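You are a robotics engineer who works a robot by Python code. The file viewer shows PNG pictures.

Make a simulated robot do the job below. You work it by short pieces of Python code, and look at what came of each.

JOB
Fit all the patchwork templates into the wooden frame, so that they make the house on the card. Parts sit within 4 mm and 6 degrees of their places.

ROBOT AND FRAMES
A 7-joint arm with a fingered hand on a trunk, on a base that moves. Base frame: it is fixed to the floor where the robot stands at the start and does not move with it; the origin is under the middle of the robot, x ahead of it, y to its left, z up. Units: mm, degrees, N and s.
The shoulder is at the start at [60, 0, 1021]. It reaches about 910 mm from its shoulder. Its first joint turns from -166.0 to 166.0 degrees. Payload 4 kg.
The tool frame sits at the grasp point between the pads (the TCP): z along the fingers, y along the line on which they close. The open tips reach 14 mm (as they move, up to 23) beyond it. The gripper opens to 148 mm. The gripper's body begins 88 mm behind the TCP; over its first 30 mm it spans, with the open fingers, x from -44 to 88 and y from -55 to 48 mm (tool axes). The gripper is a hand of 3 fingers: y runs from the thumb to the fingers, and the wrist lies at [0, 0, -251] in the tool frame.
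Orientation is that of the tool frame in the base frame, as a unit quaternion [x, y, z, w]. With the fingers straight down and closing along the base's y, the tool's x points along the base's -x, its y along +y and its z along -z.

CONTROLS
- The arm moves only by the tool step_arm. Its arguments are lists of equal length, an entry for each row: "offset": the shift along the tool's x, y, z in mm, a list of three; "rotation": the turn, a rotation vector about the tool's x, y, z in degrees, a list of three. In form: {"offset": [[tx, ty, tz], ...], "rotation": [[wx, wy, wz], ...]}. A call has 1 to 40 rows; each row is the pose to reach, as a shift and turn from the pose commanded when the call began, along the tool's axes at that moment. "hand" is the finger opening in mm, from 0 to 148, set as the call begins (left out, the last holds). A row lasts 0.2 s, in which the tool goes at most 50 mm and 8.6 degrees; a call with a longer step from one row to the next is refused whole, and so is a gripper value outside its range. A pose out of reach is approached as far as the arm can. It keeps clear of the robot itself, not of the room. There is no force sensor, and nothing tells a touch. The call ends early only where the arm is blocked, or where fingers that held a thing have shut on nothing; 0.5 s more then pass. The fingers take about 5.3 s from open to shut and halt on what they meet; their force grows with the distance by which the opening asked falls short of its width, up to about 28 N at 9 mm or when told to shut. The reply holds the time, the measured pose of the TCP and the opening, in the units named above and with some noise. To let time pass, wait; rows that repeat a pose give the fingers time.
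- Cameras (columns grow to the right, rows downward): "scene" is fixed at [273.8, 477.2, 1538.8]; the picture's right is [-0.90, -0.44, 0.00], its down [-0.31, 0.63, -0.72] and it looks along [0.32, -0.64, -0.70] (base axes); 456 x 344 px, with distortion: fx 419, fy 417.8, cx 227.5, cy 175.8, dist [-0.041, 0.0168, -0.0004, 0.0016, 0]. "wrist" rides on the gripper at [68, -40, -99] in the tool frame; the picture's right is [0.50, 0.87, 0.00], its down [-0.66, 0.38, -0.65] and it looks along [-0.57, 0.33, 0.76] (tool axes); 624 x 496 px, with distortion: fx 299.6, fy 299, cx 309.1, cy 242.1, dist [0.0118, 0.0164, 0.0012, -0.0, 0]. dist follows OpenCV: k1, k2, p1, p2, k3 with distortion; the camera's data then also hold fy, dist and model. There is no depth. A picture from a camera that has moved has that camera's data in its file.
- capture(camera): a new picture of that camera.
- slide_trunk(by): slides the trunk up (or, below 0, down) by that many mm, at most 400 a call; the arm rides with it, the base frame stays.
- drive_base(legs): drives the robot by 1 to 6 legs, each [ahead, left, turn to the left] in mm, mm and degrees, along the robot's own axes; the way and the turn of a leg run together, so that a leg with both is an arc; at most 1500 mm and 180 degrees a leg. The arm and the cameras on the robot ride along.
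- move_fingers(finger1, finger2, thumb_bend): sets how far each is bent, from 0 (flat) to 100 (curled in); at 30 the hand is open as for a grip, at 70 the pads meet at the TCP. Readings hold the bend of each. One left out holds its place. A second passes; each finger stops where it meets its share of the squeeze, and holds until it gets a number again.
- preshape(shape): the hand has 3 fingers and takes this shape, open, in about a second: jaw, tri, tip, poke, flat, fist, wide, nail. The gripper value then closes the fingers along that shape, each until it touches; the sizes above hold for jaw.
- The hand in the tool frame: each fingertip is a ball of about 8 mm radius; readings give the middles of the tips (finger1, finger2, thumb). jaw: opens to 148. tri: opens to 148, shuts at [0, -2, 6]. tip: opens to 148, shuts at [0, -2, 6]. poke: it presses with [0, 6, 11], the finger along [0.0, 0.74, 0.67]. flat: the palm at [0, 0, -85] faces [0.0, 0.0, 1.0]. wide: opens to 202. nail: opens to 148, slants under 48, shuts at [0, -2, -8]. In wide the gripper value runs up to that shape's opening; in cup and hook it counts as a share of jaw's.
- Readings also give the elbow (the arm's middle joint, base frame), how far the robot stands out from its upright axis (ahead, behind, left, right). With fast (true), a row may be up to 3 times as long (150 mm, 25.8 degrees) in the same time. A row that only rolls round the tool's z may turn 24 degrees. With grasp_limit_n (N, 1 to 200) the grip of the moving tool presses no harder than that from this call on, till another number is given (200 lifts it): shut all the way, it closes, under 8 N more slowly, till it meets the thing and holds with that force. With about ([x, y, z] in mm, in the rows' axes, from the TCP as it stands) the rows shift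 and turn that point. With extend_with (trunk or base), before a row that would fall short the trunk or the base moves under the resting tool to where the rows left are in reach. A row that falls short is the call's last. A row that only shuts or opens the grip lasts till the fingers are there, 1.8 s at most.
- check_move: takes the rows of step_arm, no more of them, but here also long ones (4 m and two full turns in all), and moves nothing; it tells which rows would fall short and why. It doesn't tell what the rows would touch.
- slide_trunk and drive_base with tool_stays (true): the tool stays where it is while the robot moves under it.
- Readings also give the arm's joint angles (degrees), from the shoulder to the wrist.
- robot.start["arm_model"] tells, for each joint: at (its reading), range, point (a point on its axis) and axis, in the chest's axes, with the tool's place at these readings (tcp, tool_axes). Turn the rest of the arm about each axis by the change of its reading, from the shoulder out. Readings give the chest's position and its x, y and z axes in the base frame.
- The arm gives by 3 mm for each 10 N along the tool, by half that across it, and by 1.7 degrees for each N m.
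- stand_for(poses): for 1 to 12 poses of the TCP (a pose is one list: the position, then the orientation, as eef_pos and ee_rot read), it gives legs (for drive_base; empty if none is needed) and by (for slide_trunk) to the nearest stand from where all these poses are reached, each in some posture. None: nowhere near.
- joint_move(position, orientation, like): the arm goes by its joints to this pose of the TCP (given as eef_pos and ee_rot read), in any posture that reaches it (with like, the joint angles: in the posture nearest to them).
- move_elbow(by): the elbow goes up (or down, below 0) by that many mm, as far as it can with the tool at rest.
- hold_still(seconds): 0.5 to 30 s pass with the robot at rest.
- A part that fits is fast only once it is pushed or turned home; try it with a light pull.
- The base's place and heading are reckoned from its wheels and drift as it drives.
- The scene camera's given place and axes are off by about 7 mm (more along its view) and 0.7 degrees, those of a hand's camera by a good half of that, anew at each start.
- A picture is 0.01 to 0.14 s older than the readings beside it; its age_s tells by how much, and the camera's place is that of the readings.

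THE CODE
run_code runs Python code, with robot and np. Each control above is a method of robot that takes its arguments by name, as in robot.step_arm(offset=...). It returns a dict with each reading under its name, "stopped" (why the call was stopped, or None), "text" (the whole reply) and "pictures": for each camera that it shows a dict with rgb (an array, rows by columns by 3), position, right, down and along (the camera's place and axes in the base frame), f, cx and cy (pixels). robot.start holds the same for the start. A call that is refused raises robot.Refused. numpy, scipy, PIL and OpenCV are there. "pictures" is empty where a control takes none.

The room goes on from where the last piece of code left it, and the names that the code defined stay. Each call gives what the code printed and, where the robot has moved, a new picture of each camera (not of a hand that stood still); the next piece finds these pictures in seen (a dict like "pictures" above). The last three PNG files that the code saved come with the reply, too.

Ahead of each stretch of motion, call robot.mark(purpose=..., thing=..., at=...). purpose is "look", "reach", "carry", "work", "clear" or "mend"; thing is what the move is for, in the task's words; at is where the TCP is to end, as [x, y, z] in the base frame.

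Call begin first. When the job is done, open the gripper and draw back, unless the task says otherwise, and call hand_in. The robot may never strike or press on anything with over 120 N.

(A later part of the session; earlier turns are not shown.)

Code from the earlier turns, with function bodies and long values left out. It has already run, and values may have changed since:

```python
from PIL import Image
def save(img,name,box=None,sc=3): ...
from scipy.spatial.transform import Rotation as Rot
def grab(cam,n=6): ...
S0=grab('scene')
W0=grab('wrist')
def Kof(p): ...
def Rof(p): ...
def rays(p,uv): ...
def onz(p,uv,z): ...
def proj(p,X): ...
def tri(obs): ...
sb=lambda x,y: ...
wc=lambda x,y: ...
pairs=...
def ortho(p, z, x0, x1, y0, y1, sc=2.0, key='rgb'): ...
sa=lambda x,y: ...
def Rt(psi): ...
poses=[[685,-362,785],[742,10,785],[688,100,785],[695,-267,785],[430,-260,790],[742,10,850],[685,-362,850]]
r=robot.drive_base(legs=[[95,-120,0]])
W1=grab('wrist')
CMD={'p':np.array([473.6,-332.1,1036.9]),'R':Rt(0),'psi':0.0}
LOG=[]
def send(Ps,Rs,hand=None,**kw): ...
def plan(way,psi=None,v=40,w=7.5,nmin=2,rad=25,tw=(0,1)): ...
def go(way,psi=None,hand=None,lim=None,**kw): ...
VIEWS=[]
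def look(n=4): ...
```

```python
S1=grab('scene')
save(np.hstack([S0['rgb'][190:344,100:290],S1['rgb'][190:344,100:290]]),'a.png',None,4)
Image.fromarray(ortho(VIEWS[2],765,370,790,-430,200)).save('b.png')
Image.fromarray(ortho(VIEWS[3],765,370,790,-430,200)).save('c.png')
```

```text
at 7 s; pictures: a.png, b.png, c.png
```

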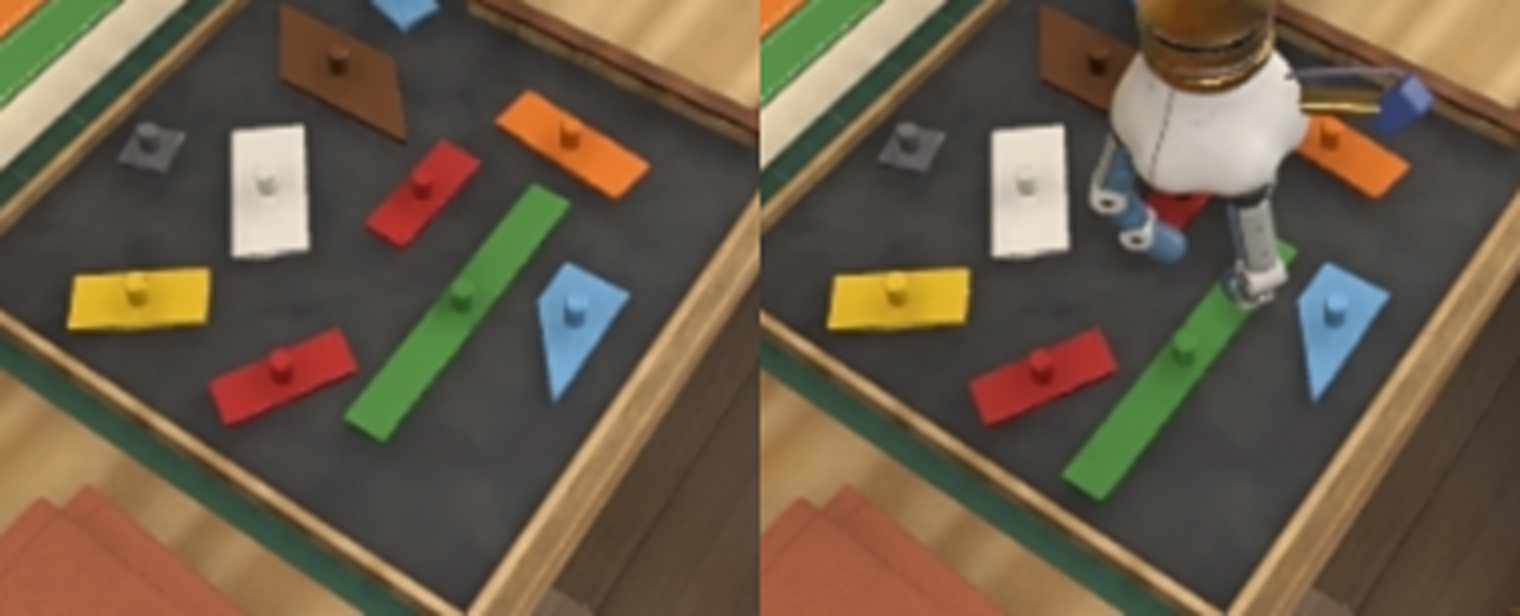

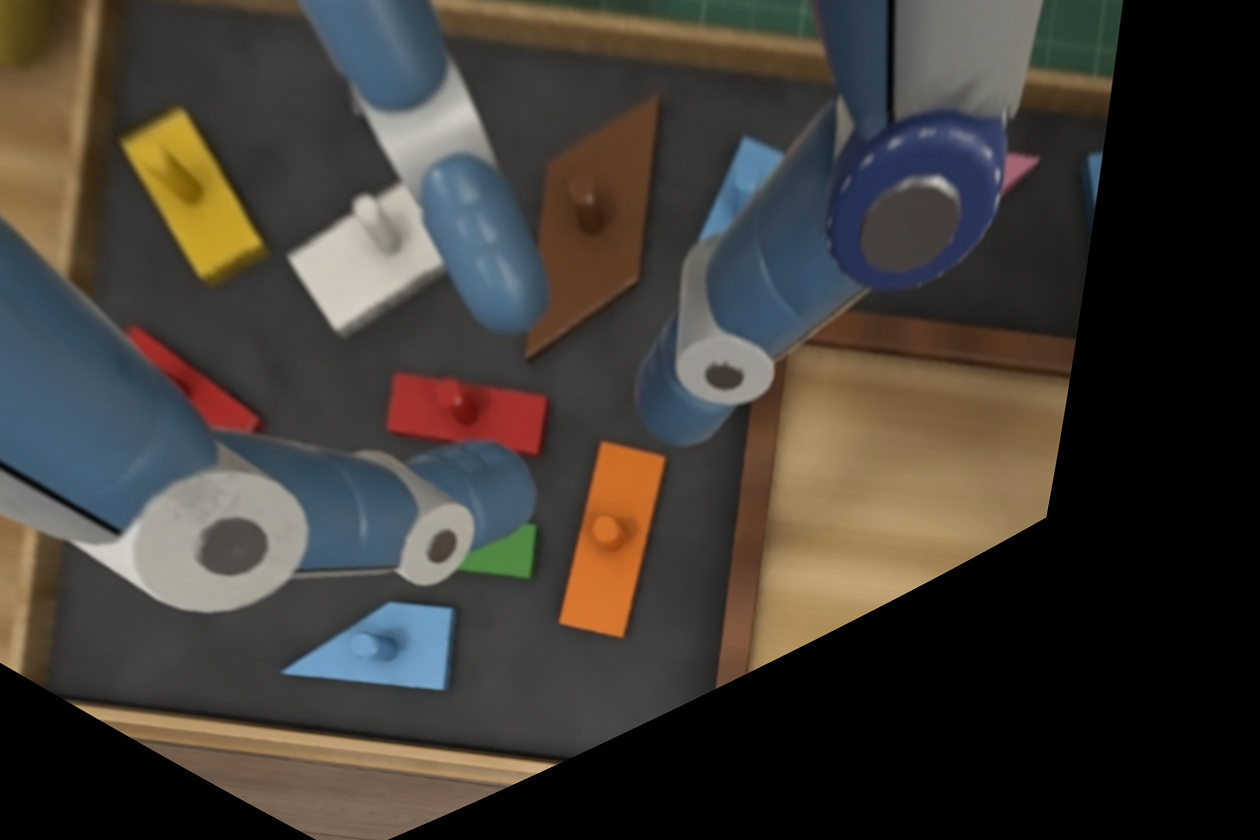

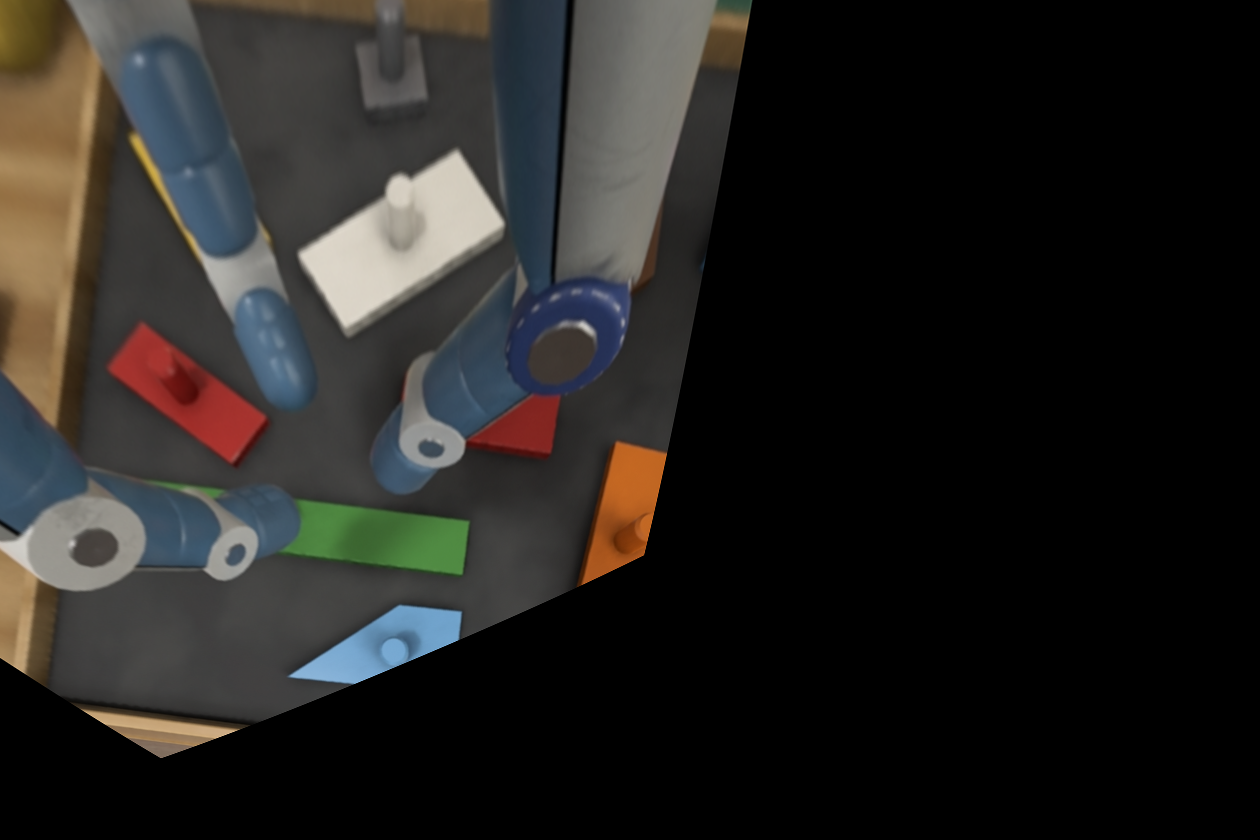

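```python
save(VIEWS[3]['rgb'],'a.png',(140,130,420,370),5)
save(VIEWS[0]['rgb'],'b.png',(90,0,350,260),5)
save(VIEWS[1]['rgb'],'c.png',(210,0,480,250),5)
```

```text
at 7 s; pictures: a.png, b.png, c.png
```

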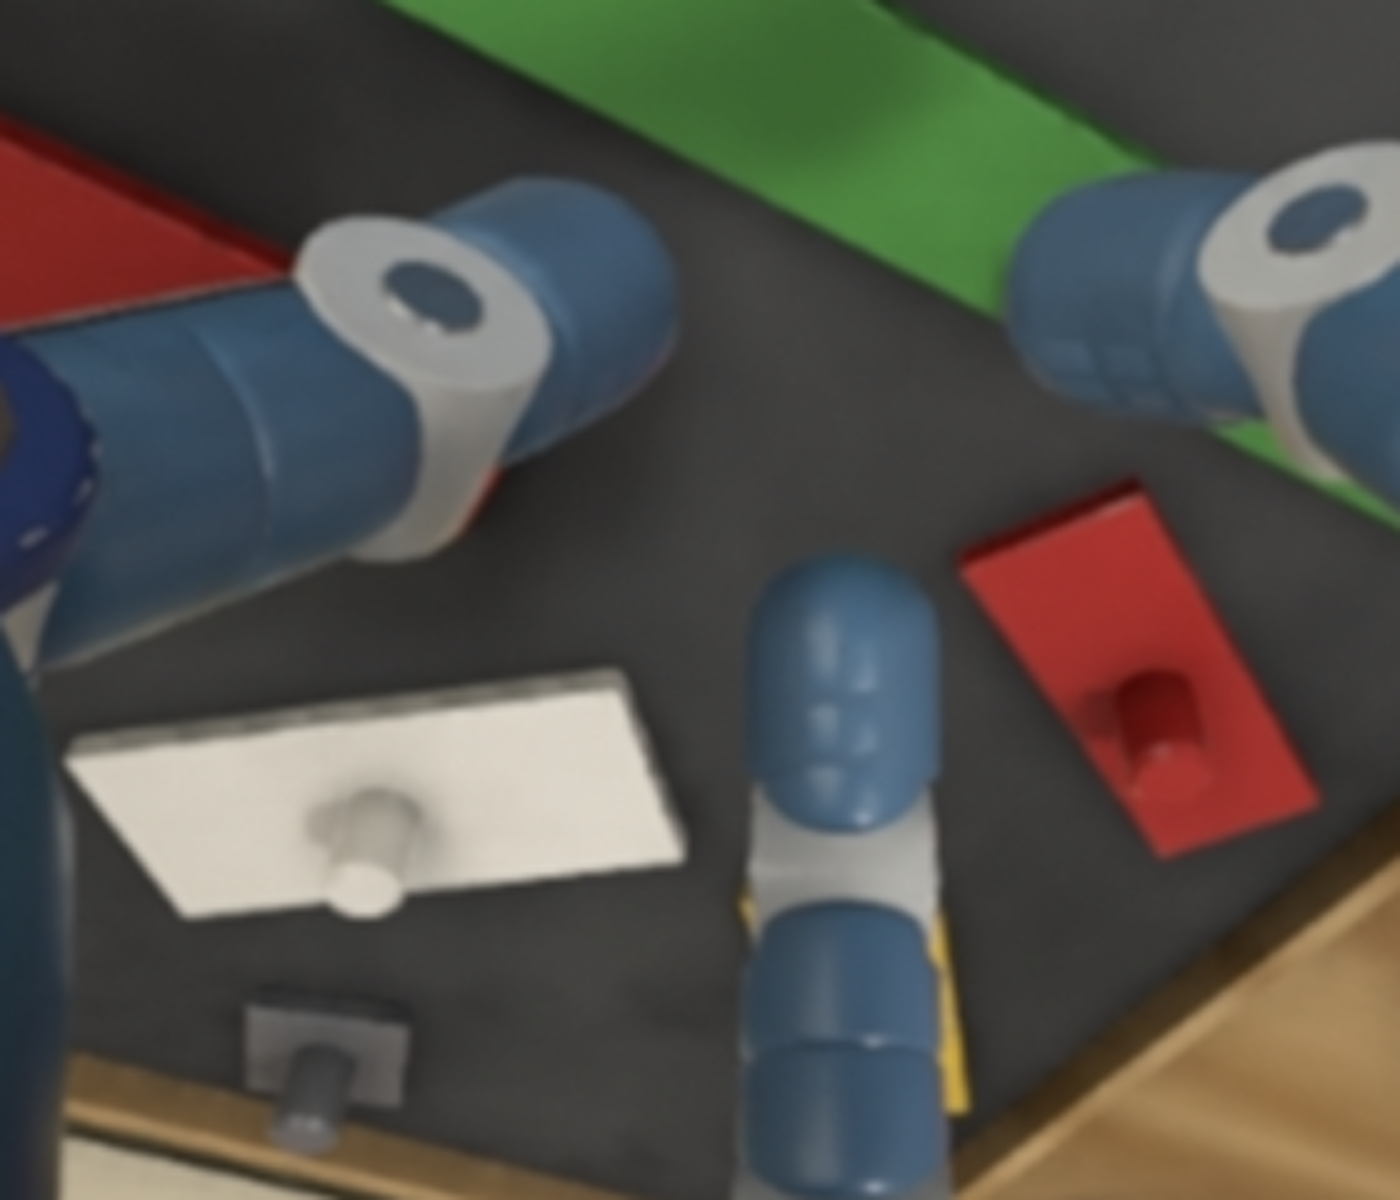

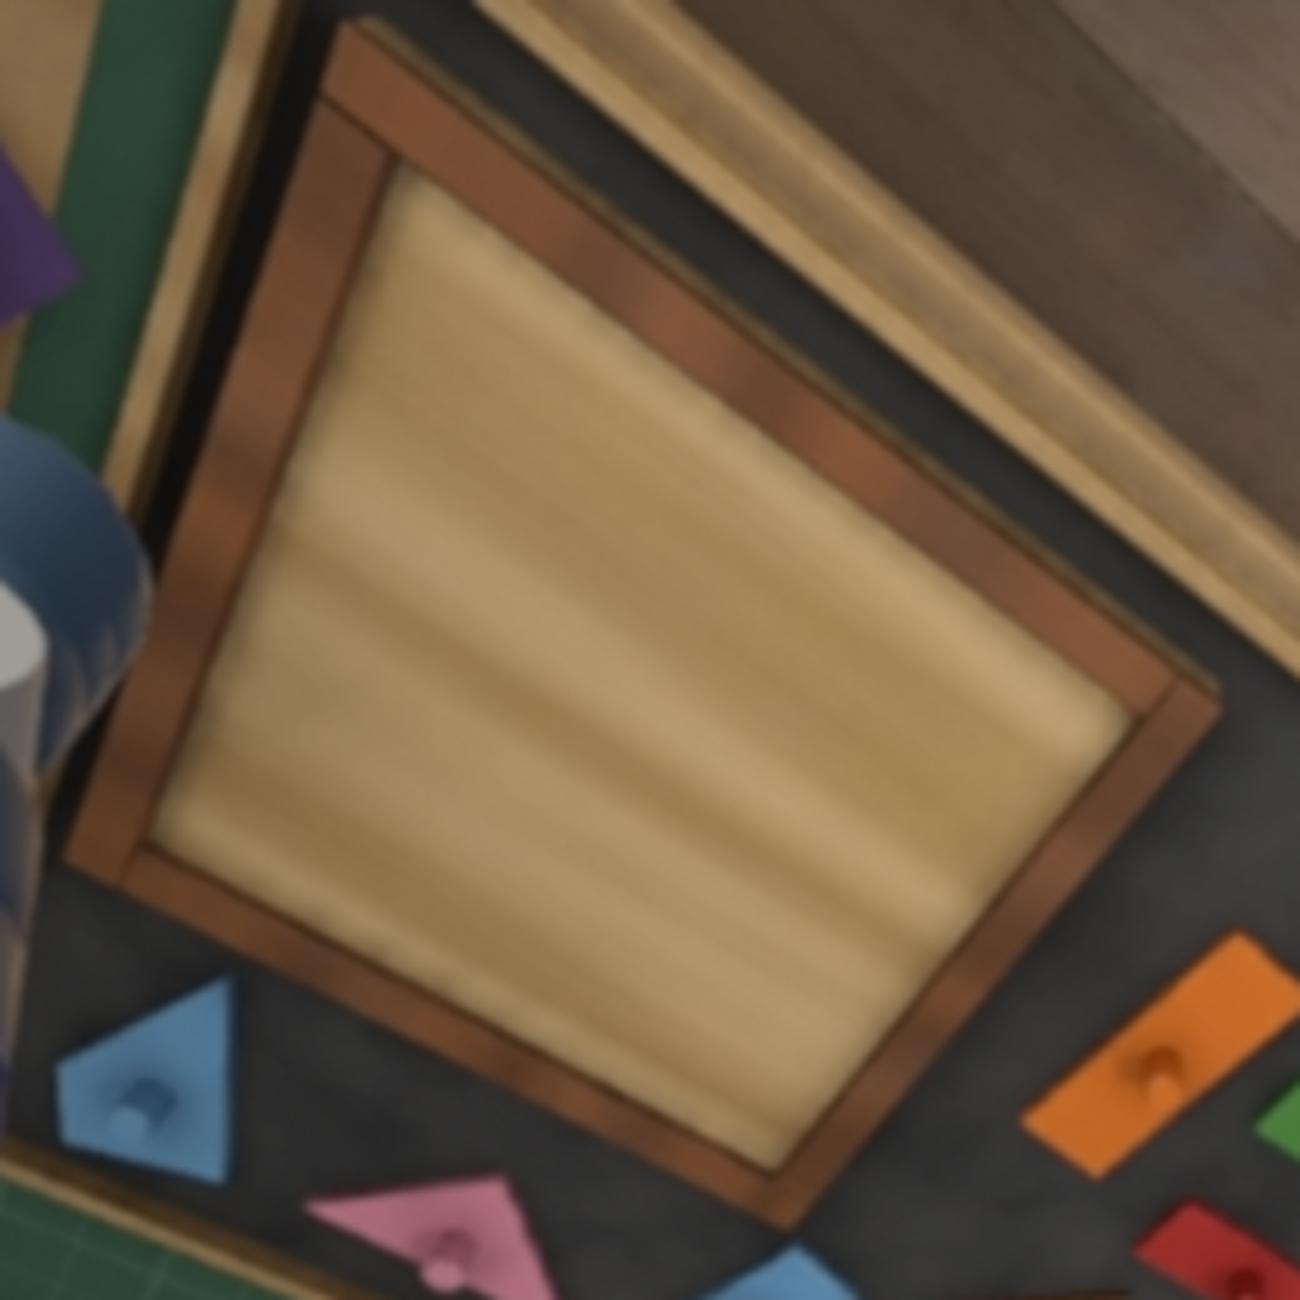

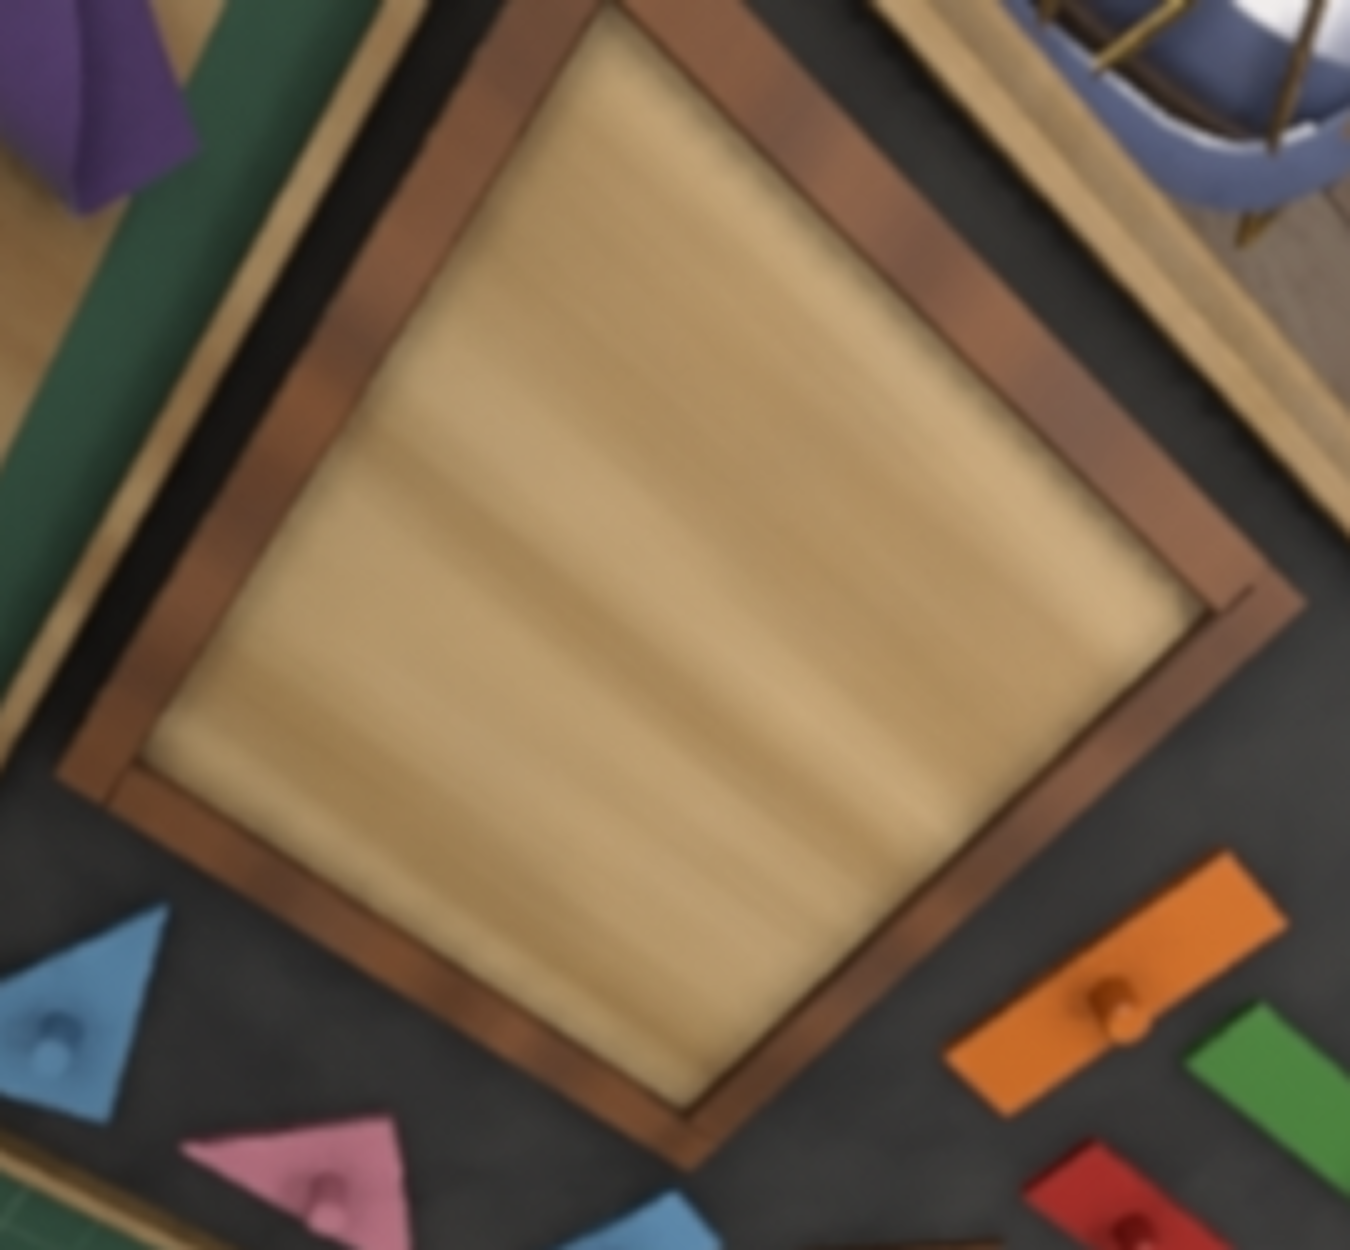

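```python
lib=r'''
import numpy as np, cv2, time
from scipy.special import ndtr
from scipy.ndimage import map_coordinates
def layout(P):
    S,r1,r2,m,ap,c0,c1,g,o,w,rd=P['lay']
    rect=lambda a,b,c,d:[(a,c),(b,c),(b,d),(a,d)]
    return {'green':rect(0,S,0,g),'redL':rect(0,r1,g,w),'yellow':rect(r1,r2,g,w),'redR':rect(r2,m,g,w),'orange':rect(m,S,g,o),'white':rect(m,S,o,w),
     'gable':[(0,w),(m,w),(ap,rd)],'roof':[(m,w),(S,w),(c1,rd),(ap,rd)],'skyL':[(0,w),(ap,rd),(ap,S),(0,S)],'skyM':rect(ap,c0,rd,S),'chim':rect(c0,c1,rd,S),'skyR':[(S,w),(S,S),(c1,S),(c1,rd)]}
def centroid(q):
    q=np.array(q,float);n=np.roll(q,-1,0);c=q[:,0]*n[:,1]-q[:,1]*n[:,0];return ((q+n)*c[:,None]).sum(0)/3/c.sum()
def inset(q,g):
    q=np.array(q,float);d=np.roll(q,-1,0)-q;d/=np.linalg.norm(d,axis=1)[:,None];n=np.c_[-d[:,1],d[:,0]];m=np.roll(n,1,0)
    return q+g*(n+m)/(1+(n*m).sum(1))[:,None]
_sc={}
def shape(P,name):
    key=(name,P['lay'].tobytes(),P['gap'].tobytes())
    if key not in _sc:
        if len(_sc)>5000:_sc.clear()
        q=np.array(layout(P)[name],float);c=centroid(q);_sc[key]=(inset(q,P['gap'][0])-c,c-P['lay'][0]/2)
    return _sc[key]
def rv(v): return cv2.Rodrigues(np.radians(np.array(v,float)))[0]
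def Rz(a):
    a=np.radians(a);c,s=np.cos(a),np.sin(a);return np.array([[c,-s,0],[s,c,0],[0,0,1]])
def toolpose(P,V):
    d=P['v%d'%V['id']]
    if 'cmdM' not in V: V['cmdM']=V['cmdR'].as_matrix()
    return rv(d[:3])@V['cmdM'],V['cmd']+d[3:]
def campose(P,V):
    if 'cmd' not in V:
        d=P['scene'];return RS0@rv(d[:3]),V['position']+d[3:]
    R,t=toolpose(P,V);m=P['mount'];return R@RM0@rv(m[:3]),t+R@(TM0+m[3:])
def cam(V,P=None):
    R,t=campose(P or PAR,V);p=dict(V);p['position']=t;p['right'],p['down'],p['along']=R.T;return p
def objpose(P,ob,V=None):
    x=P[ob]
    if ob=='frame': return Rz(x[2]),np.array([x[0],x[1],P['fdim'][2]])
    k=ob[0]
    if k=='T': return Rz(x[2]),np.array([x[0],x[1],P['zt'][0]])
    if k=='F': return rv([x[4],x[5],0])@Rz(x[2]),np.array([x[0],x[1],P['zf'][0]+x[3]])
    if k=='H':
        R,t=toolpose(P,V);R=R@np.diag([-1.,1,-1]);return R@rv([x[4],x[5],0])@Rz(x[2]),t+R@np.array([x[0],x[1],x[3]])
NK=12
def objedges(P,ob,V=None):
    # rows: A,B (material on the left seen from above), side depth
    R,t=objpose(P,ob,V)
    if ob=='frame':
        hi,ho=P['fdim'][:2];sq=np.array([(-1,-1),(1,-1),(1,1),(-1,1.)])
        polys=[(sq*ho,0,12),(sq[::-1]*hi,0,P['fdim'][3]),(sq[::-1]*hi,-P['fdim'][3],-1)]
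    else:
        nm=ob.split(':')[1];q,_=shape(P,nm);a=np.arange(NK)*2*np.pi/NK
        kq=np.c_[np.cos(a),np.sin(a)]*P['knob'][0]/np.cos(np.pi/NK)+P['k:'+nm]
        polys=[(q,0,P['th'][0]),(kq,P['knob'][1],50),(q,-P['th'][0],-1)]
    A=np.vstack([np.c_[q,np.full(len(q),z)] for q,z,_ in polys]);B=np.vstack([np.c_[np.roll(q,-1,0),np.full(len(q),z)] for q,z,_ in polys])
    return A@R.T+t,B@R.T+t,np.concatenate([np.full(len(q),d,float) for q,_,d in polys])
def deps(V,ob):
    d=['v%d'%V['id'],'mount','bias'] if 'cmd' in V else ['scene','bias']
    if ob=='frame': return d+['frame','fdim']
    return d+[ob,'lay','gap','knob','th','k:'+ob.split(':')[1]]+{'T':['zt'],'F':['zf'],'H':[]}[ob[0]]
def okproj(c,X):
    q=(X-c['position'])@Rof(c);return (q[:,2]>5)&(np.hypot(q[:,0],q[:,1])<1.7*q[:,2])
def hull(m,c,X):
    ok=okproj(c,X)
    if ok.sum()>2: cv2.fillConvexPoly(m,cv2.convexHull(proj(c,X[ok]).round().astype(np.int32)),1)
def measure(V,rng=2.5,obs=None,sig=0.9):
    P=PAR;c=cam(V);img=V['rgbf'];H,W=img.shape[:2];out={}
    km=np.zeros((H,W),np.uint8);hm=km.copy();fm=km.copy()
    for ob in V['objs']:
        A,B,D=objedges(P,ob,V)
        if ob=='frame':
            hull(fm,c,np.vstack([A[:4]+(B[:4]-A[:4])*s for s in np.linspace(0,1,20)]));continue
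        K=A[D==50];hull(km,c,np.vstack([K,K-[0,0,P['knob'][1]]]))
        if ob[0]=='H': hull(hm,c,np.vstack([(A+(B-A)*s)[D<50] for s in np.linspace(0,1,10)]))
    dil=lambda m,k:cv2.dilate(m,cv2.getStructuringElement(cv2.MORPH_ELLIPSE,(k,k)))
    km=dil(km,7);hm=dil(hm,11);fm=dil(fm,7)
    for ob in (obs or V['objs']):
        A,B,D=objedges(P,ob,V);rows=[];nb=(D==-1).sum()
        for e,(a,b,d) in enumerate(zip(A,B,D)):
            if d<0 or (ob,e) in V.get('skip',()): continue
            L=np.linalg.norm(b-a);u=(b-a)/L;n=np.array([u[1],-u[0],0]);vis=(c['position']-a)@n>0
            if vis and d>=12 : continue
            if d==50: ss=[.5]
            else:
                s=np.linspace(0,1,200);X=a+s[:,None]*(b-a);ok=okproj(c,X)
                if ok.sum()<5: continue
                s=s[ok];px=proj(c,X[ok]);cl=np.r_[0,np.cumsum(np.linalg.norm(np.diff(px,axis=0),axis=1))]
                mg=max(4.5,min(.12*cl[-1],9))
                if cl[-1]<7: continue
                ss=np.interp(np.linspace(mg,cl[-1]-mg,int((cl[-1]-2*mg)/6)+2) if cl[-1]>2*mg+3 else [cl[-1]/2],cl,s)
            for s in ss:
                X=a+s*(b-a)
                if not okproj(c,X[None])[0]: continue
                p0,p1,p2,p3=proj(c,[X,X+u*.5,X+n*.5,X-[0,0,d if vis else 0]])
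                if not(6<p0[0]<W-7 and 6<p0[1]<H-7): continue
                tt=(p1-p0)/np.linalg.norm(p1-p0);nn=np.array([tt[1],-tt[0]]);nn*=np.sign(nn@(p2-p0));w=max(0,(p3-p0)@nn)
                bad=False
                for pp in(p0,p0+nn*w):
                    j,i=np.clip(pp.round().astype(int),0,[W-1,H-1])
                    if V['mask'][i,j] or (d!=50 and km[i,j]) or (ob[0]!='H' and hm[i,j]) or (ob[0]=='T' and fm[i,j]): bad=True
                if bad: continue
                if d!=50 and (ob[0]=='F' or (ob=='frame' and e>=4)) and covered(P,V,ob,X,n,c): continue
                t=np.arange(-rng-1.75,rng+1.76+w,.5);al=np.array([-.5,.5]) if d==50 else np.arange(-2,2.1,1)
                G=p0+t[:,None,None]*nn+al[None,:,None]*tt
                pr=np.stack([map_coordinates(img[...,k],[G[...,1],G[...,0]],order=1,mode='nearest').mean(1) for k in range(3)],1)
                t0=np.arange(-rng,rng+.01,.1)
                ws=w+np.arange(-1.4,1.41,.2) if w>3 else np.array([w])
                T0,WS=[z.ravel() for z in np.meshgrid(t0,ws)]
                F1=ndtr((t[None]-T0[:,None])/sig);F2=ndtr((t[None]-(T0+WS)[:,None])/sig)
                M=np.stack([1-F1,F1-F2,F2],2);rg=np.array([.5,-1,0])*(1.0 if w<3 else .3)
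                N=M.transpose(0,2,1)@M+np.outer(rg,rg)+1e-6*np.eye(3);bb=M.transpose(0,2,1)@pr;C=np.linalg.solve(N,bb)
                err=(pr**2).sum()-(C*bb).sum((1,2));k=err.argmin();rms=np.sqrt(max(err[k],0)/len(t))
                con=np.linalg.norm(C[k,0]-C[k,1 if w>3 else 2])
                if abs(T0[k])>rng-.05: continue
                if con>14 and rms<.2*con:
                    sg=np.sqrt(.15**2+(3*rms/con)**2+(4/con)**2+(.25**2 if .3<w<=3 else 0))
                    rows.append((e,*(p0+nn*T0[k]),sg,np.clip((C[k,0].sum()-C[k,1 if w>3 else 2].sum())/(C[k,0].sum()+C[k,1 if w>3 else 2].sum())*3,-1.5,1.5)))
                con=np.linalg.norm(C[k,1]-C[k,2])
                if w>3 and con>22 and rms<.25*con and abs(WS[k]-w)<1.3:
                    rows.append((e+(4 if ob=='frame' else nb+NK),*(p0+nn*(T0[k]+WS[k])),np.sqrt(.35**2+(3*rms/con)**2+(6/con)**2),0))
        if rows:
            rows=np.array(rows);nrm=cv2.undistortPoints(rows[:,1:3].reshape(-1,1,2).copy(),Kof(c),np.array(c['dist'])).reshape(-1,2)
            out[ob]=(rows[:,0].astype(int),np.c_[nrm,np.ones(len(nrm))],rows[:,3],rows[:,1:3],rows[:,4])
    if obs is None: V['obs']=out
    else:
        V.setdefault('obs',{})
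        for ob in obs: V['obs'].pop(ob,None)
        V['obs'].update(out)
def covered(P,V,ob,X,n,c):
    # an edge with a neighbour close in front of it
    Y=X+n*5.5
    for o2 in V['objs']:
        if o2==ob: continue
        if o2=='frame':
            R,t=objpose(P,o2)
            if np.abs(((Y-t)@R)[:2]).max()>P['fdim'][0]: return not SEAMS
        elif o2[0]=='F':
            R,t=objpose(P,o2);q=((Y-t)@R)[:2]
            if cv2.pointPolygonTest(shape(P,o2.split(':')[1])[0].astype(np.float32),(float(q[0]),float(q[1])),True)>-1.5: return ob=='frame' or not SEAMS
    return False
def resid(P,V,ob):
    e,x,sg,_,br=V['obs'][ob];A,B,_=objedges(P,ob,V);R,t=campose(P,V)
    l=np.cross((A-t)@R,(B-t)@R);l/=np.hypot(l[:,0],l[:,1])[:,None]
    return ((l[e]*x).sum(1)*V['f']-br*P['bias'][0 if 'cmd' in V else 1])/sg
def solve(views,free,it=6,extra=(),verb=True):
    P=PAR;idx={};n=0
    for k in free: idx[k]=np.arange(n,n+len(P[k]));n+=len(P[k])
    blocks=[((lambda P,V=V,ob=ob:resid(P,V,ob)),deps(V,ob),V.get('wt',1.)*.5,True) for V in views for ob in V['obs']]+[(f,d,1.,False) for f,d in extra]
    for _ in range(it):
        Hh=np.zeros((n,n));g=np.zeros(n);allr=[]
        for k in free:
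            m,s=PRI[k];s=np.ones(len(P[k]))*s;Hh[idx[k],idx[k]]+=1/s**2;g[idx[k]]+=(P[k]-m)/s**2
        for f,dp,wt,rob in blocks:
            ks=[k for k in dp if k in idx]
            if not ks: continue
            r=f(P);J=[];ii=[]
            for k in ks:
                for j in range(len(P[k])):
                    o=P[k][j];P[k][j]=o+1e-3;J.append((f(P)-r)/1e-3);P[k][j]=o;ii.append(idx[k][j])
            J=np.array(J).T;w=wt**2/(1+(r/2)**2) if rob else np.ones(len(r))
            Hh[np.ix_(ii,ii)]+=J.T@(J*w[:,None]);g[ii]+=J.T@(w*r)
            if rob: allr.append(r)
        dx=-np.linalg.solve(Hh,g)
        for k in free: P[k]+=dx[idx[k]]
        if abs(dx).max()<.005: break
    sd=np.sqrt(np.diag(np.linalg.inv(Hh)))
    for k in free: SD[k]=sd[idx[k]]
    if verb and allr: allr=np.concatenate(allr);print('n',len(allr),'med|r|',np.median(abs(allr)).round(2),'out',(abs(allr)>3).mean().round(2))
def setp(k,v,s,m=None): PAR[k]=np.array(v,float);PRI[k]=(np.array(v if m is None else m,float),np.array(s,float))
def show(*ks):
    for k in ks: print(k,PAR[k].round(2),'+-',SD.get(k,np.zeros(1)).round(2))
def draw(V,name,box=None,sc=2,pts=True,extra=()):
    c=cam(V);img=V['rgb'];box=box or (0,0,img.shape[1],img.shape[0])
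    im=cv2.resize(img[box[1]:box[3],box[0]:box[2]],None,fx=sc,fy=sc,interpolation=cv2.INTER_CUBIC)
    f=lambda p:(((p-box[:2]+.5)*sc-.5)*16).round().astype(np.int32)
    for ob in list(V['objs'])+list(extra):
        for a,b,d in zip(*objedges(PAR,ob,V)):
            if d<0: continue
            X=a+np.linspace(0,1,20)[:,None]*(b-a);X=X[okproj(c,X)]
            if len(X)>1: cv2.polylines(im,[f(proj(c,X))],False,(0,255,255) if ob in V['objs'] else (255,0,255),1,cv2.LINE_AA,4)
        if pts and ob in V.get('obs',{}):
            for p,r in zip(V['obs'][ob][3],resid(PAR,V,ob)): cv2.circle(im,tuple(map(int,f(p))),28,(255,255,0) if abs(r)<3 else (255,0,0),-1,cv2.LINE_AA,4)
    if name: Image.fromarray(im).save(name)
    return im
def mkmask(polys,sc=2,d=9):
    m=np.zeros((496,624),np.uint8)
    for q in polys: cv2.fillPoly(m,[(np.array(q)/sc).round().astype(np.int32)],1)
    return cv2.dilate(m,cv2.getStructuringElement(cv2.MORPH_ELLIPSE,(d,d)))
'''
exec(lib)
np.set_printoptions(suppress=True,linewidth=160)
SEAMS=True
RS0=Rof(S0)
RM0=Rot.from_matrix([p['cmdR'].as_matrix().T@Rof(p) for p in VIEWS]).mean().as_matrix();TM0=np.array([68.5,-40,-98.7]);print(RM0.T)
PAR={};PRI={};SD={}
setp('mount',[0]*6,[.5]*3+[4]*3);setp('scene',[0]*6,[1]*3+[10]*3);setp('bias',[0,0],.15)
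VS=[.15]*3+[.6]*3
for i in range(4): setp('v%d'%i,[0]*6,VS if i else [.15,.15,.4,3,3,.6])
setp('lay',[180,27.5,62.5,90,45,110,140,26,58,100.5,150],3);setp('gap',[.3],1);setp('zt',[765],20);setp('th',[4],2);setp('knob',[6,17],3);setp('zf',[773],10)
setp('frame',[512,-270,-6.8],20);setp('fdim',[91.5,106,775,4],[5,5,10,2])
o2b=lambda c,r:(790-r/2,200-c/2)
init={'green':(348,532,-7),'redL':(186,405,53),'yellow':(198,212,29),'redR':(463,422,82),'orange':(605,544,77),'white':(390,259,34),'gable':(925,195,172),'roof':(586,238,85),'skyL':(1112,226,11),'skyM':(733,228,65),'chim':(381,102,7),'skyR':(387,652,-96)}
for k,(c_,r_,a_) in init.items(): setp('T:'+k,[*o2b(c_,r_),a_],30);setp('k:'+k,[0,0],1.0)
NAMES=list(init)
M148=mkmask([[(20,200),(120,155),(200,165),(240,230),(205,330),(180,480),(230,650),(290,992),(0,992),(0,300)],[(1000,230),(1050,160),(1130,165),(1200,210),(1248,350),(1248,992),(945,992),(975,800),(1050,480),(1035,330)],[(588,650),(620,625),(650,650),(680,945),(850,992),(390,992),(562,945)]])
M32=mkmask([[(0,770),(105,470),(125,410),(200,372),(285,388),(400,362),(450,345),(500,328),(545,355),(550,400),(490,440),(460,480),(420,485),(298,530),(305,620),(298,890),(285,992),(0,992)],[(683,385),(700,340),(780,328),(830,315),(865,345),(950,385),(1030,380),(1080,430),(1082,480),(1140,600),(1248,860),(1248,992),(945,992),(925,800),(905,510),(800,455),(770,430),(700,420)],[(580,510),(618,480),(656,510),(680,945),(850,992),(390,992),(562,945)]])
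for V in VIEWS+[S0]:
    V['objs']=['frame']+['T:'+k for k in NAMES];V['obs']={}
    V['mask']=(M148 if V['id']<2 else M32) if 'cmd' in V else np.zeros((344,456),np.uint8)
# first guess from corner points
def ptblock(V,ob,vi,uv):
    def f(P):
        return (proj(cam(V,P),objedges(P,ob,V)[0][vi])[0]-uv)/1.0
    return (f,deps(V,ob))
cl={0:[(123,133),(181,97),(441,144),(286,246),(654,86),(527,349),(740,127),(852,118),(1033,154),(1081,146),(1104,312),(598,430),(664,445),(279,661),(453,596),(390,361),(135,314),(165,466)],
2:[(120,142),(179,106),(288,257),(659,93),(527,358),(602,441),(666,457),(624,637),(281,672),(455,608),(394,373),(547,395)],
3:[(298,257),(459,149),(141,322),(106,369),(616,441),(288,677),(398,605),(462,611),(356,44)]}
cs=[(132,164),(191,129),(445,172),(289,275),(651,113),(519,368),(736,155),(840,147),(1022,174),(1060,174),(1092,330),(595,447),(658,460),(283,672),(449,607),(392,381),(143,338),(170,484)]
ex=[]
for V,L,sh in [(VIEWS[0],cl[0],10),(VIEWS[2],cl[2],5),(VIEWS[3],cl[3],5),(S0,cs,0)]:
    for c_,r_ in L:
        X=np.array([*o2b(c_,r_),765]);uv=proj(V,X)[0]
        best=min((np.linalg.norm(a[:2]+[sh,0]-X[:2]),ob,i) for ob in V['objs'][1:] for i,a in enumerate(objedges(PAR,ob)[0][:len(shape(PAR,ob[2:])[0])]))
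        ex.append(ptblock(V,best[1],best[2],uv))
FREE=['mount','scene','zt','lay']+['v%d'%i for i in range(4)]+['T:'+k for k in NAMES]
solve([],FREE,extra=ex);print(np.round([np.linalg.norm(f(PAR)) for f,_ in ex],1));show(*FREE)
draw(VIEWS[3],'a.png');draw(VIEWS[1],'b.png');draw(S0,'c.png',sc=3)
```

```text
[[ 0.4993311   0.86640968  0.00164668]
 [-0.65403342  0.37817912 -0.65514948]
 [-0.56825059  0.32605953  0.75549748]]
[ 4.8  5.5  1.9  8.8  6.8  3.6 15.8  0.2  4.5  1.9  2.8  1.9  2.6  3.6  4.2  1.6  5.6  6.6  9.2  6.2  1.4  8.   6.   1.1  2.3  3.   5.2 10.5  1.2 10.2  1.8
  1.5  6.3  7.3  2.3  3.9 39.6 33.8  0.   6.1  6.   2.   2.1  6.   4.5 11.4  0.6  2.7  3.5  2.8  1.5  2.2  2.1  2.3  0.8  2.9  7.1]
mount [ 1.27  1.38  1.54 -2.53 -1.56  1.09] +- [0.26 0.25 0.31 3.5  3.49 3.79]
scene [-0.98  1.39  0.79 21.34 -8.74  4.14] +- [0.38 0.44 0.43 7.27 5.89 7.67]
zt [772.08] +- [4.02]
lay [154.1   34.25 111.78 120.07  69.44 110.19 139.8   14.07  99.3   70.33 137.5 ] +- [1.07 1.57 1.78 1.33 1.6  2.99 2.99 1.8  1.87 1.9  1.81]
v0 [ 0.05  0.    0.44  3.61  4.57 -0.31] +- [0.14 0.14 0.22 1.67 1.68 0.58]
v1 [0. 0. 0. 0. 0. 0.] +- [0.15 0.15 0.15 0.6  0.6  0.6 ]
v2 [ 0.11  0.11 -0.16  0.62  0.85  0.18] +- [0.14 0.13 0.13 0.54 0.55 0.55]
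v3 [-0.03  0.08  0.08 -0.78 -1.03  0.11] +- [0.14 0.14 0.13 0.55 0.55 0.56]
T:green [520.68  29.48 -15.66] +- [3.65 3.54 0.89]
T:redL [584.71 102.96  25.27] +- [4.1  3.74 3.31]
T:yellow [667.72 105.63  15.25] +- [3.87 3.75 0.87]
T:redR [565.7  -53.36  69.51] +- [ 7.31 11.95 27.  ]
T:orange [ 511.71 -103.5    74.74] +- [3.64 3.52 0.72]
T:white [622.8   43.99  52.18] +- [ 4.46 11.31 27.91]
T:gable [ 651.81 -262.85  204.09] +- [16.03 16.73 19.75]
T:roof [661.66 -68.64 103.75] +- [16.92 11.44 22.55]
T:skyL [ 649.89 -350.66   23.82] +- [4.68 3.89 1.48]
T:skyM [ 694.04 -151.42   64.52] +- [ 8.31  8.59 28.11]
T:chim [721.8    9.22  10.04] +- [ 7.22  7.47 28.85]
T:skyR [ 454.98   -4.36 -102.83] +- [ 6.39 12.82 26.82]
at 7 s; pictures: a.png, b.png, c.png
```

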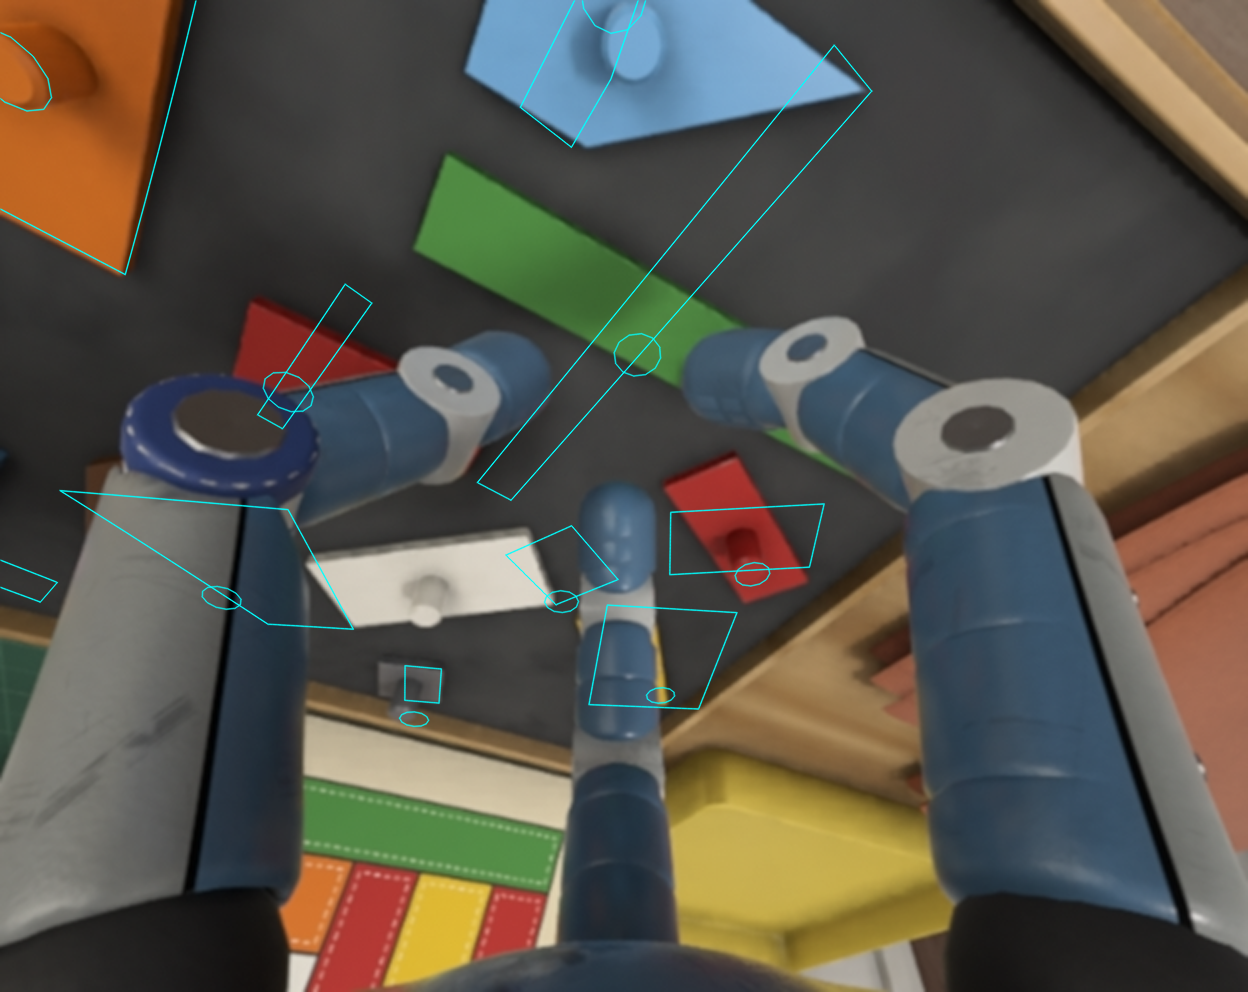

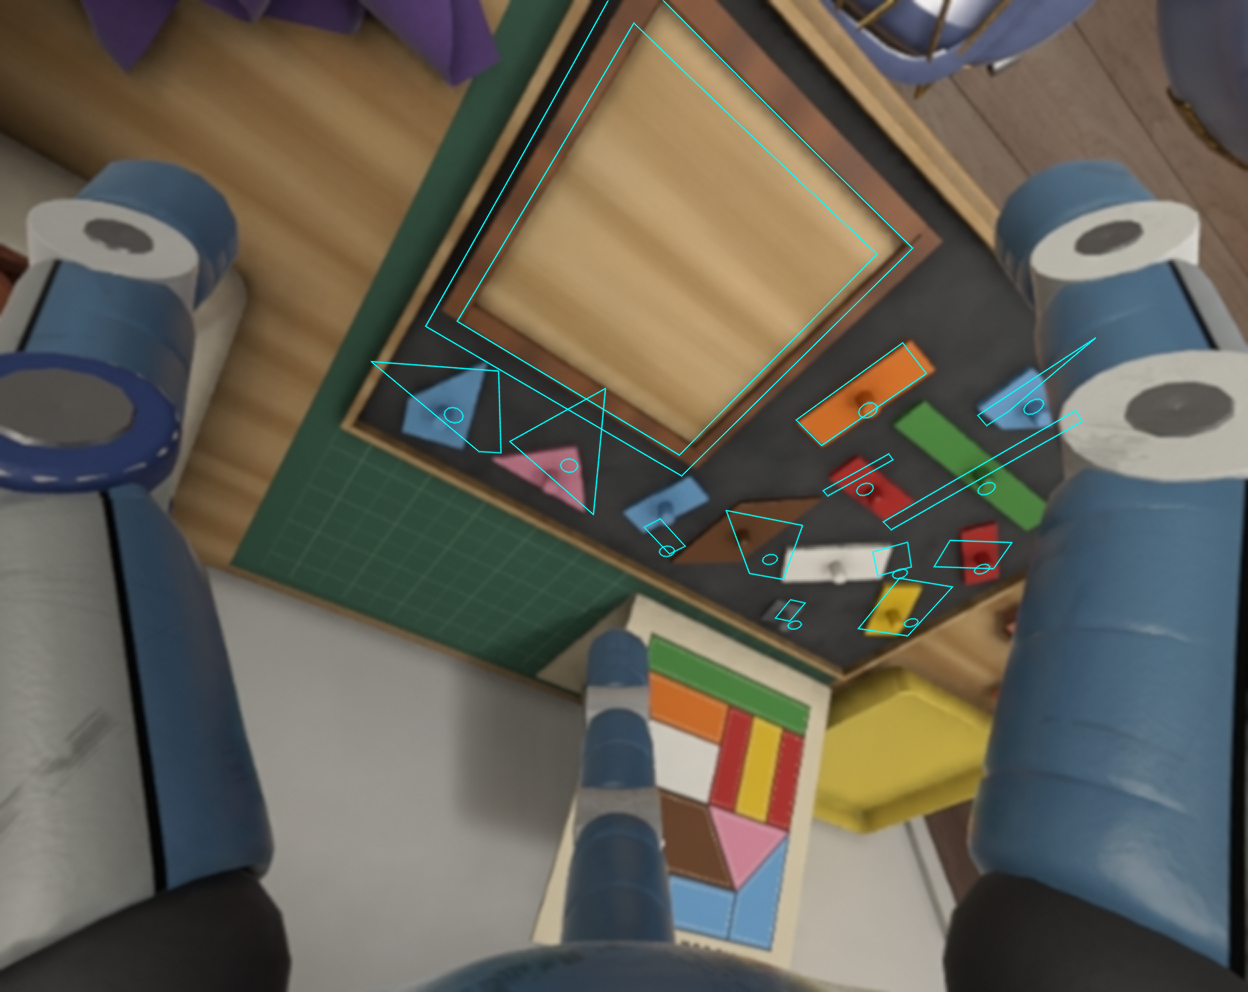

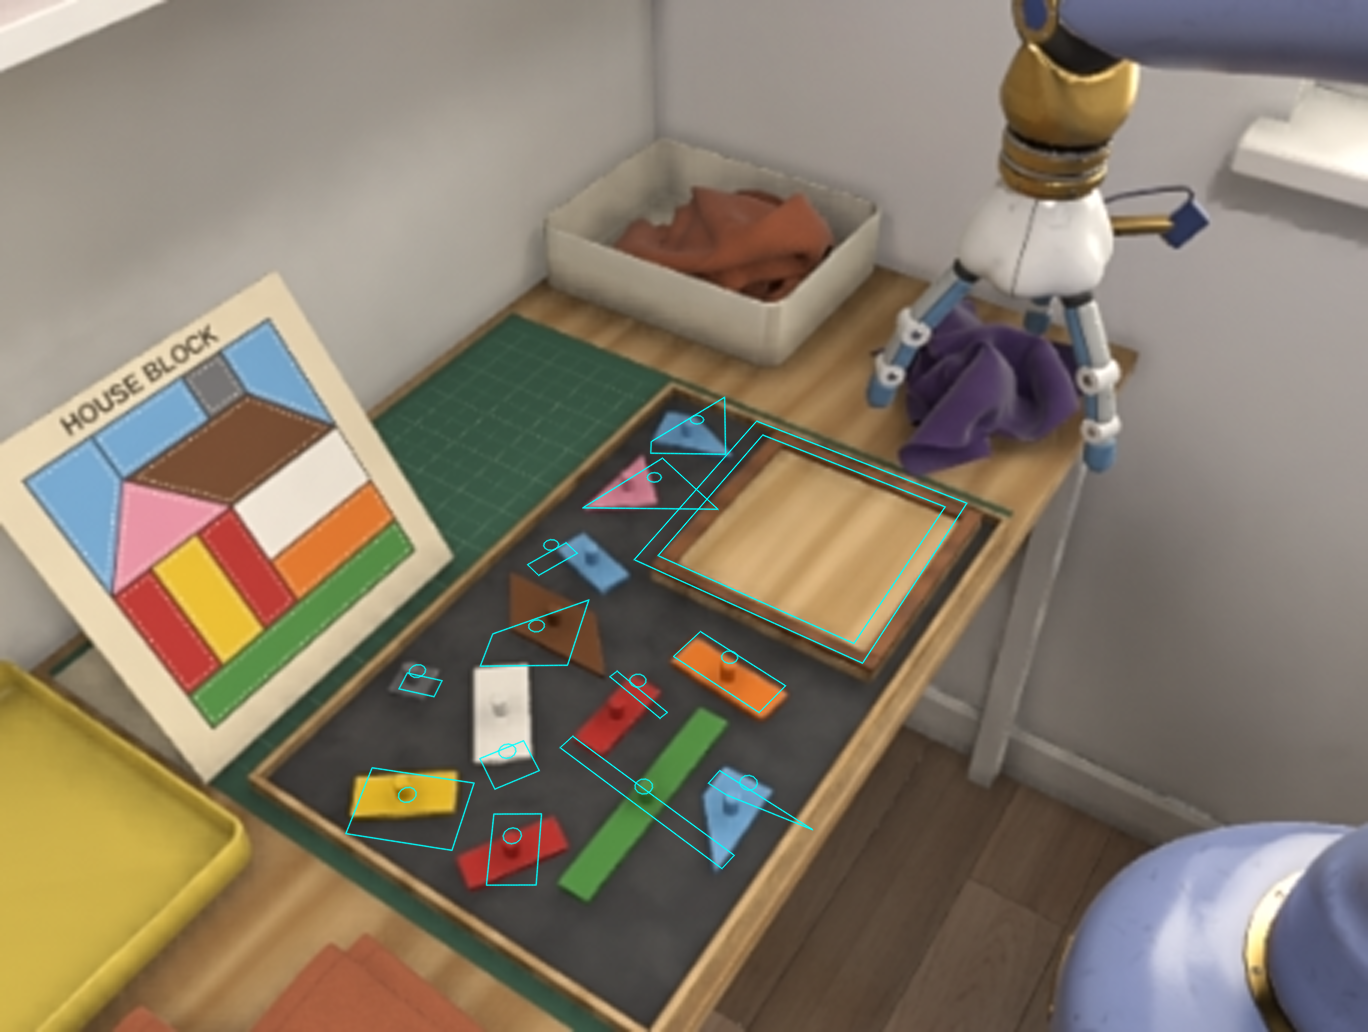

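```python
for k in PAR: PAR[k]=PRI[k][0].copy()
for k,(c_,r_,a_) in init.items(): setp('T:'+k,[*o2b(c_,r_),a_-90],30)
setp('frame',[512,-270,-96.8],20)
ex=[]
for V,L,sh in [(VIEWS[0],cl[0],10),(VIEWS[2],cl[2],5),(VIEWS[3],cl[3],5),(S0,cs,0)]:
    for c_,r_ in L:
        X=np.array([*o2b(c_,r_),765]);uv=proj(V,X)[0]
        best=min((np.linalg.norm(a[:2]+[sh,0]-X[:2]),ob,i) for ob in V['objs'][1:] for i,a in enumerate(objedges(PAR,ob)[0][:len(shape(PAR,ob[2:])[0])]))
        ex.append(ptblock(V,best[1],best[2],uv))
for k,i in(('f2',0),('f3',1),('f4',2),('f1',3)):
    ex+=[ptblock(S0,'frame',i,sb(*pairs[k][0])),ptblock(W0,'frame',i,wc(*pairs[k][1]))]
for i,(x,y) in((0,(1308,603)),(2,(53,775)),(3,(690,1173))): ex.append(ptblock(W1,'frame',i,((x+.5)/5-.5+210,(y+.5)/5-.5)))
FREE=['mount','scene','zt','lay','frame','fdim']+['v%d'%i for i in range(4)]+['T:'+k for k in NAMES]
solve([],FREE,extra=ex);print(np.round([np.linalg.norm(f(PAR)) for f,_ in ex],1))
g=PAR['T:green'];setp('T:green:2',[g[0]+4.5,g[1]+37,g[2]],20)
S1['obs']={};S1['mask']=np.zeros((344,456),np.uint8);cv2.fillPoly(S1['mask'],[np.array([(178,250),(183,200),(183,140),(330,0),(456,0),(456,344),(320,344),(320,120),(240,175),(235,205),(272,205),(270,225),(240,228),(238,270),(215,270),(205,258)])],1)
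for V in (VIEWS[3],S1): V['objs']=['frame']+['T:'+k+(':2' if k=='green' else '') for k in NAMES]
FREE+=['T:green:2','th','knob','bias']
ALL=VIEWS+[S0,S1]
t=time.time()
for rng in(4,3,2):
    for V in ALL: measure(V,rng)
    solve(ALL,FREE,it=4)
print(time.time()-t);show(*FREE)
draw(VIEWS[3],'a.png');draw(VIEWS[1],'b.png');draw(S0,'c.png',sc=3)
```

```text
[0.4 0.3 0.5 0.4 0.3 0.7 0.2 0.2 0.4 0.3 0.3 0.3 0.4 0.3 0.7 0.4 0.2 0.2 0.3 0.5 0.2 0.2 0.1 0.4 0.8 0.4 0.4 1.  0.2 0.2 0.5 0.6 0.4 0.  0.5 0.1 0.3 0.4 0.
 0.2 0.5 0.4 0.7 0.3 0.6 0.4 0.3 0.7 0.5 0.4 0.1 0.4 0.2 0.5 0.4 0.5 0.2 0.2 0.6 0.8 1.  0.5 0.4 0.8 0.3 0.7 0.9 0.5]
n 1717 med|r| 0.4 out 0.03
n 1791 med|r| 0.39 out 0.02
n 1831 med|r| 0.4 out 0.02
5.487186670303345
mount [ 0.27  0.07  0.05 -1.84  2.7   2.22] +- [0.09 0.12 0.14 3.23 3.29 3.44]
scene [ -0.12  -0.4    0.11  -4.11 -11.24   3.41] +- [0.11 0.15 0.13 4.01 3.87 4.02]
zt [772.07] +- [3.5]
lay [179.72  28.01  61.5   89.79  44.62 109.72 140.    25.94  57.8   99.94 149.8 ] +- [0.48 0.17 0.29 0.32 0.29 0.45 0.41 0.1  0.18 0.29 0.41]
frame [ 507.69 -267.45  -97.1 ] +- [3.2  3.23 0.15]
fdim [ 89.71 104.3  783.45   4.86] +- [0.19 0.23 3.49 0.22]
v0 [ 0.06  0.08  0.16 -1.99  1.13  0.17] +- [0.08 0.08 0.09 0.53 0.6  0.38]
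v1 [ 0.07  0.05  0.05 -0.14  0.19  0.15] +- [0.08 0.09 0.09 0.55 0.52 0.41]
v2 [-0.03 -0.04 -0.05  0.47 -0.04  0.4 ] +- [0.08 0.09 0.09 0.37 0.38 0.35]
v3 [-0.12 -0.06 -0.03 -0.23 -0.15 -0.77] +- [0.09 0.09 0.09 0.51 0.49 0.42]
T:green [523.72  22.21 -97.05] +- [3.21 3.25 0.19]
T:redL [587.81 102.61 -36.9 ] +- [3.21 3.24 0.28]
T:yellow [683.61  96.36 -59.84] +- [3.17 3.19 0.5 ]
T:redR [579.15 -35.05  -8.84] +- [3.16 3.19 0.29]
T:orange [ 518.42 -105.02  -13.23] +- [3.19 3.22 0.17]
T:white [660.23   1.44 -56.99] +- [3.14 3.15 0.21]
T:gable [ 692.05 -264.37   81.14] +- [3.13 3.11 0.39]
T:roof [669.74 -95.45  -6.34] +- [3.13 3.13 0.27]
T:skyL [ 677.3  -356.91  -81.4 ] +- [3.18 3.12 0.37]
T:skyM [ 675.93 -169.14  -24.13] +- [3.12 3.11 0.55]
T:chim [738.26   6.2  -81.9 ] +- [3.13 3.12 1.36]
T:skyR [ 465.6     3.93 -185.83] +- [3.25 3.29 0.18]
T:green:2 [526.19  59.76 -97.04] +- [3.22 3.26 0.17]
th [4.64] +- [0.13]
knob [ 5.11 16.74] +- [0.06 0.14]
bias [0.19 0.17] +- [0.03 0.03]
at 7 s; pictures: a.png, b.png, c.png
```

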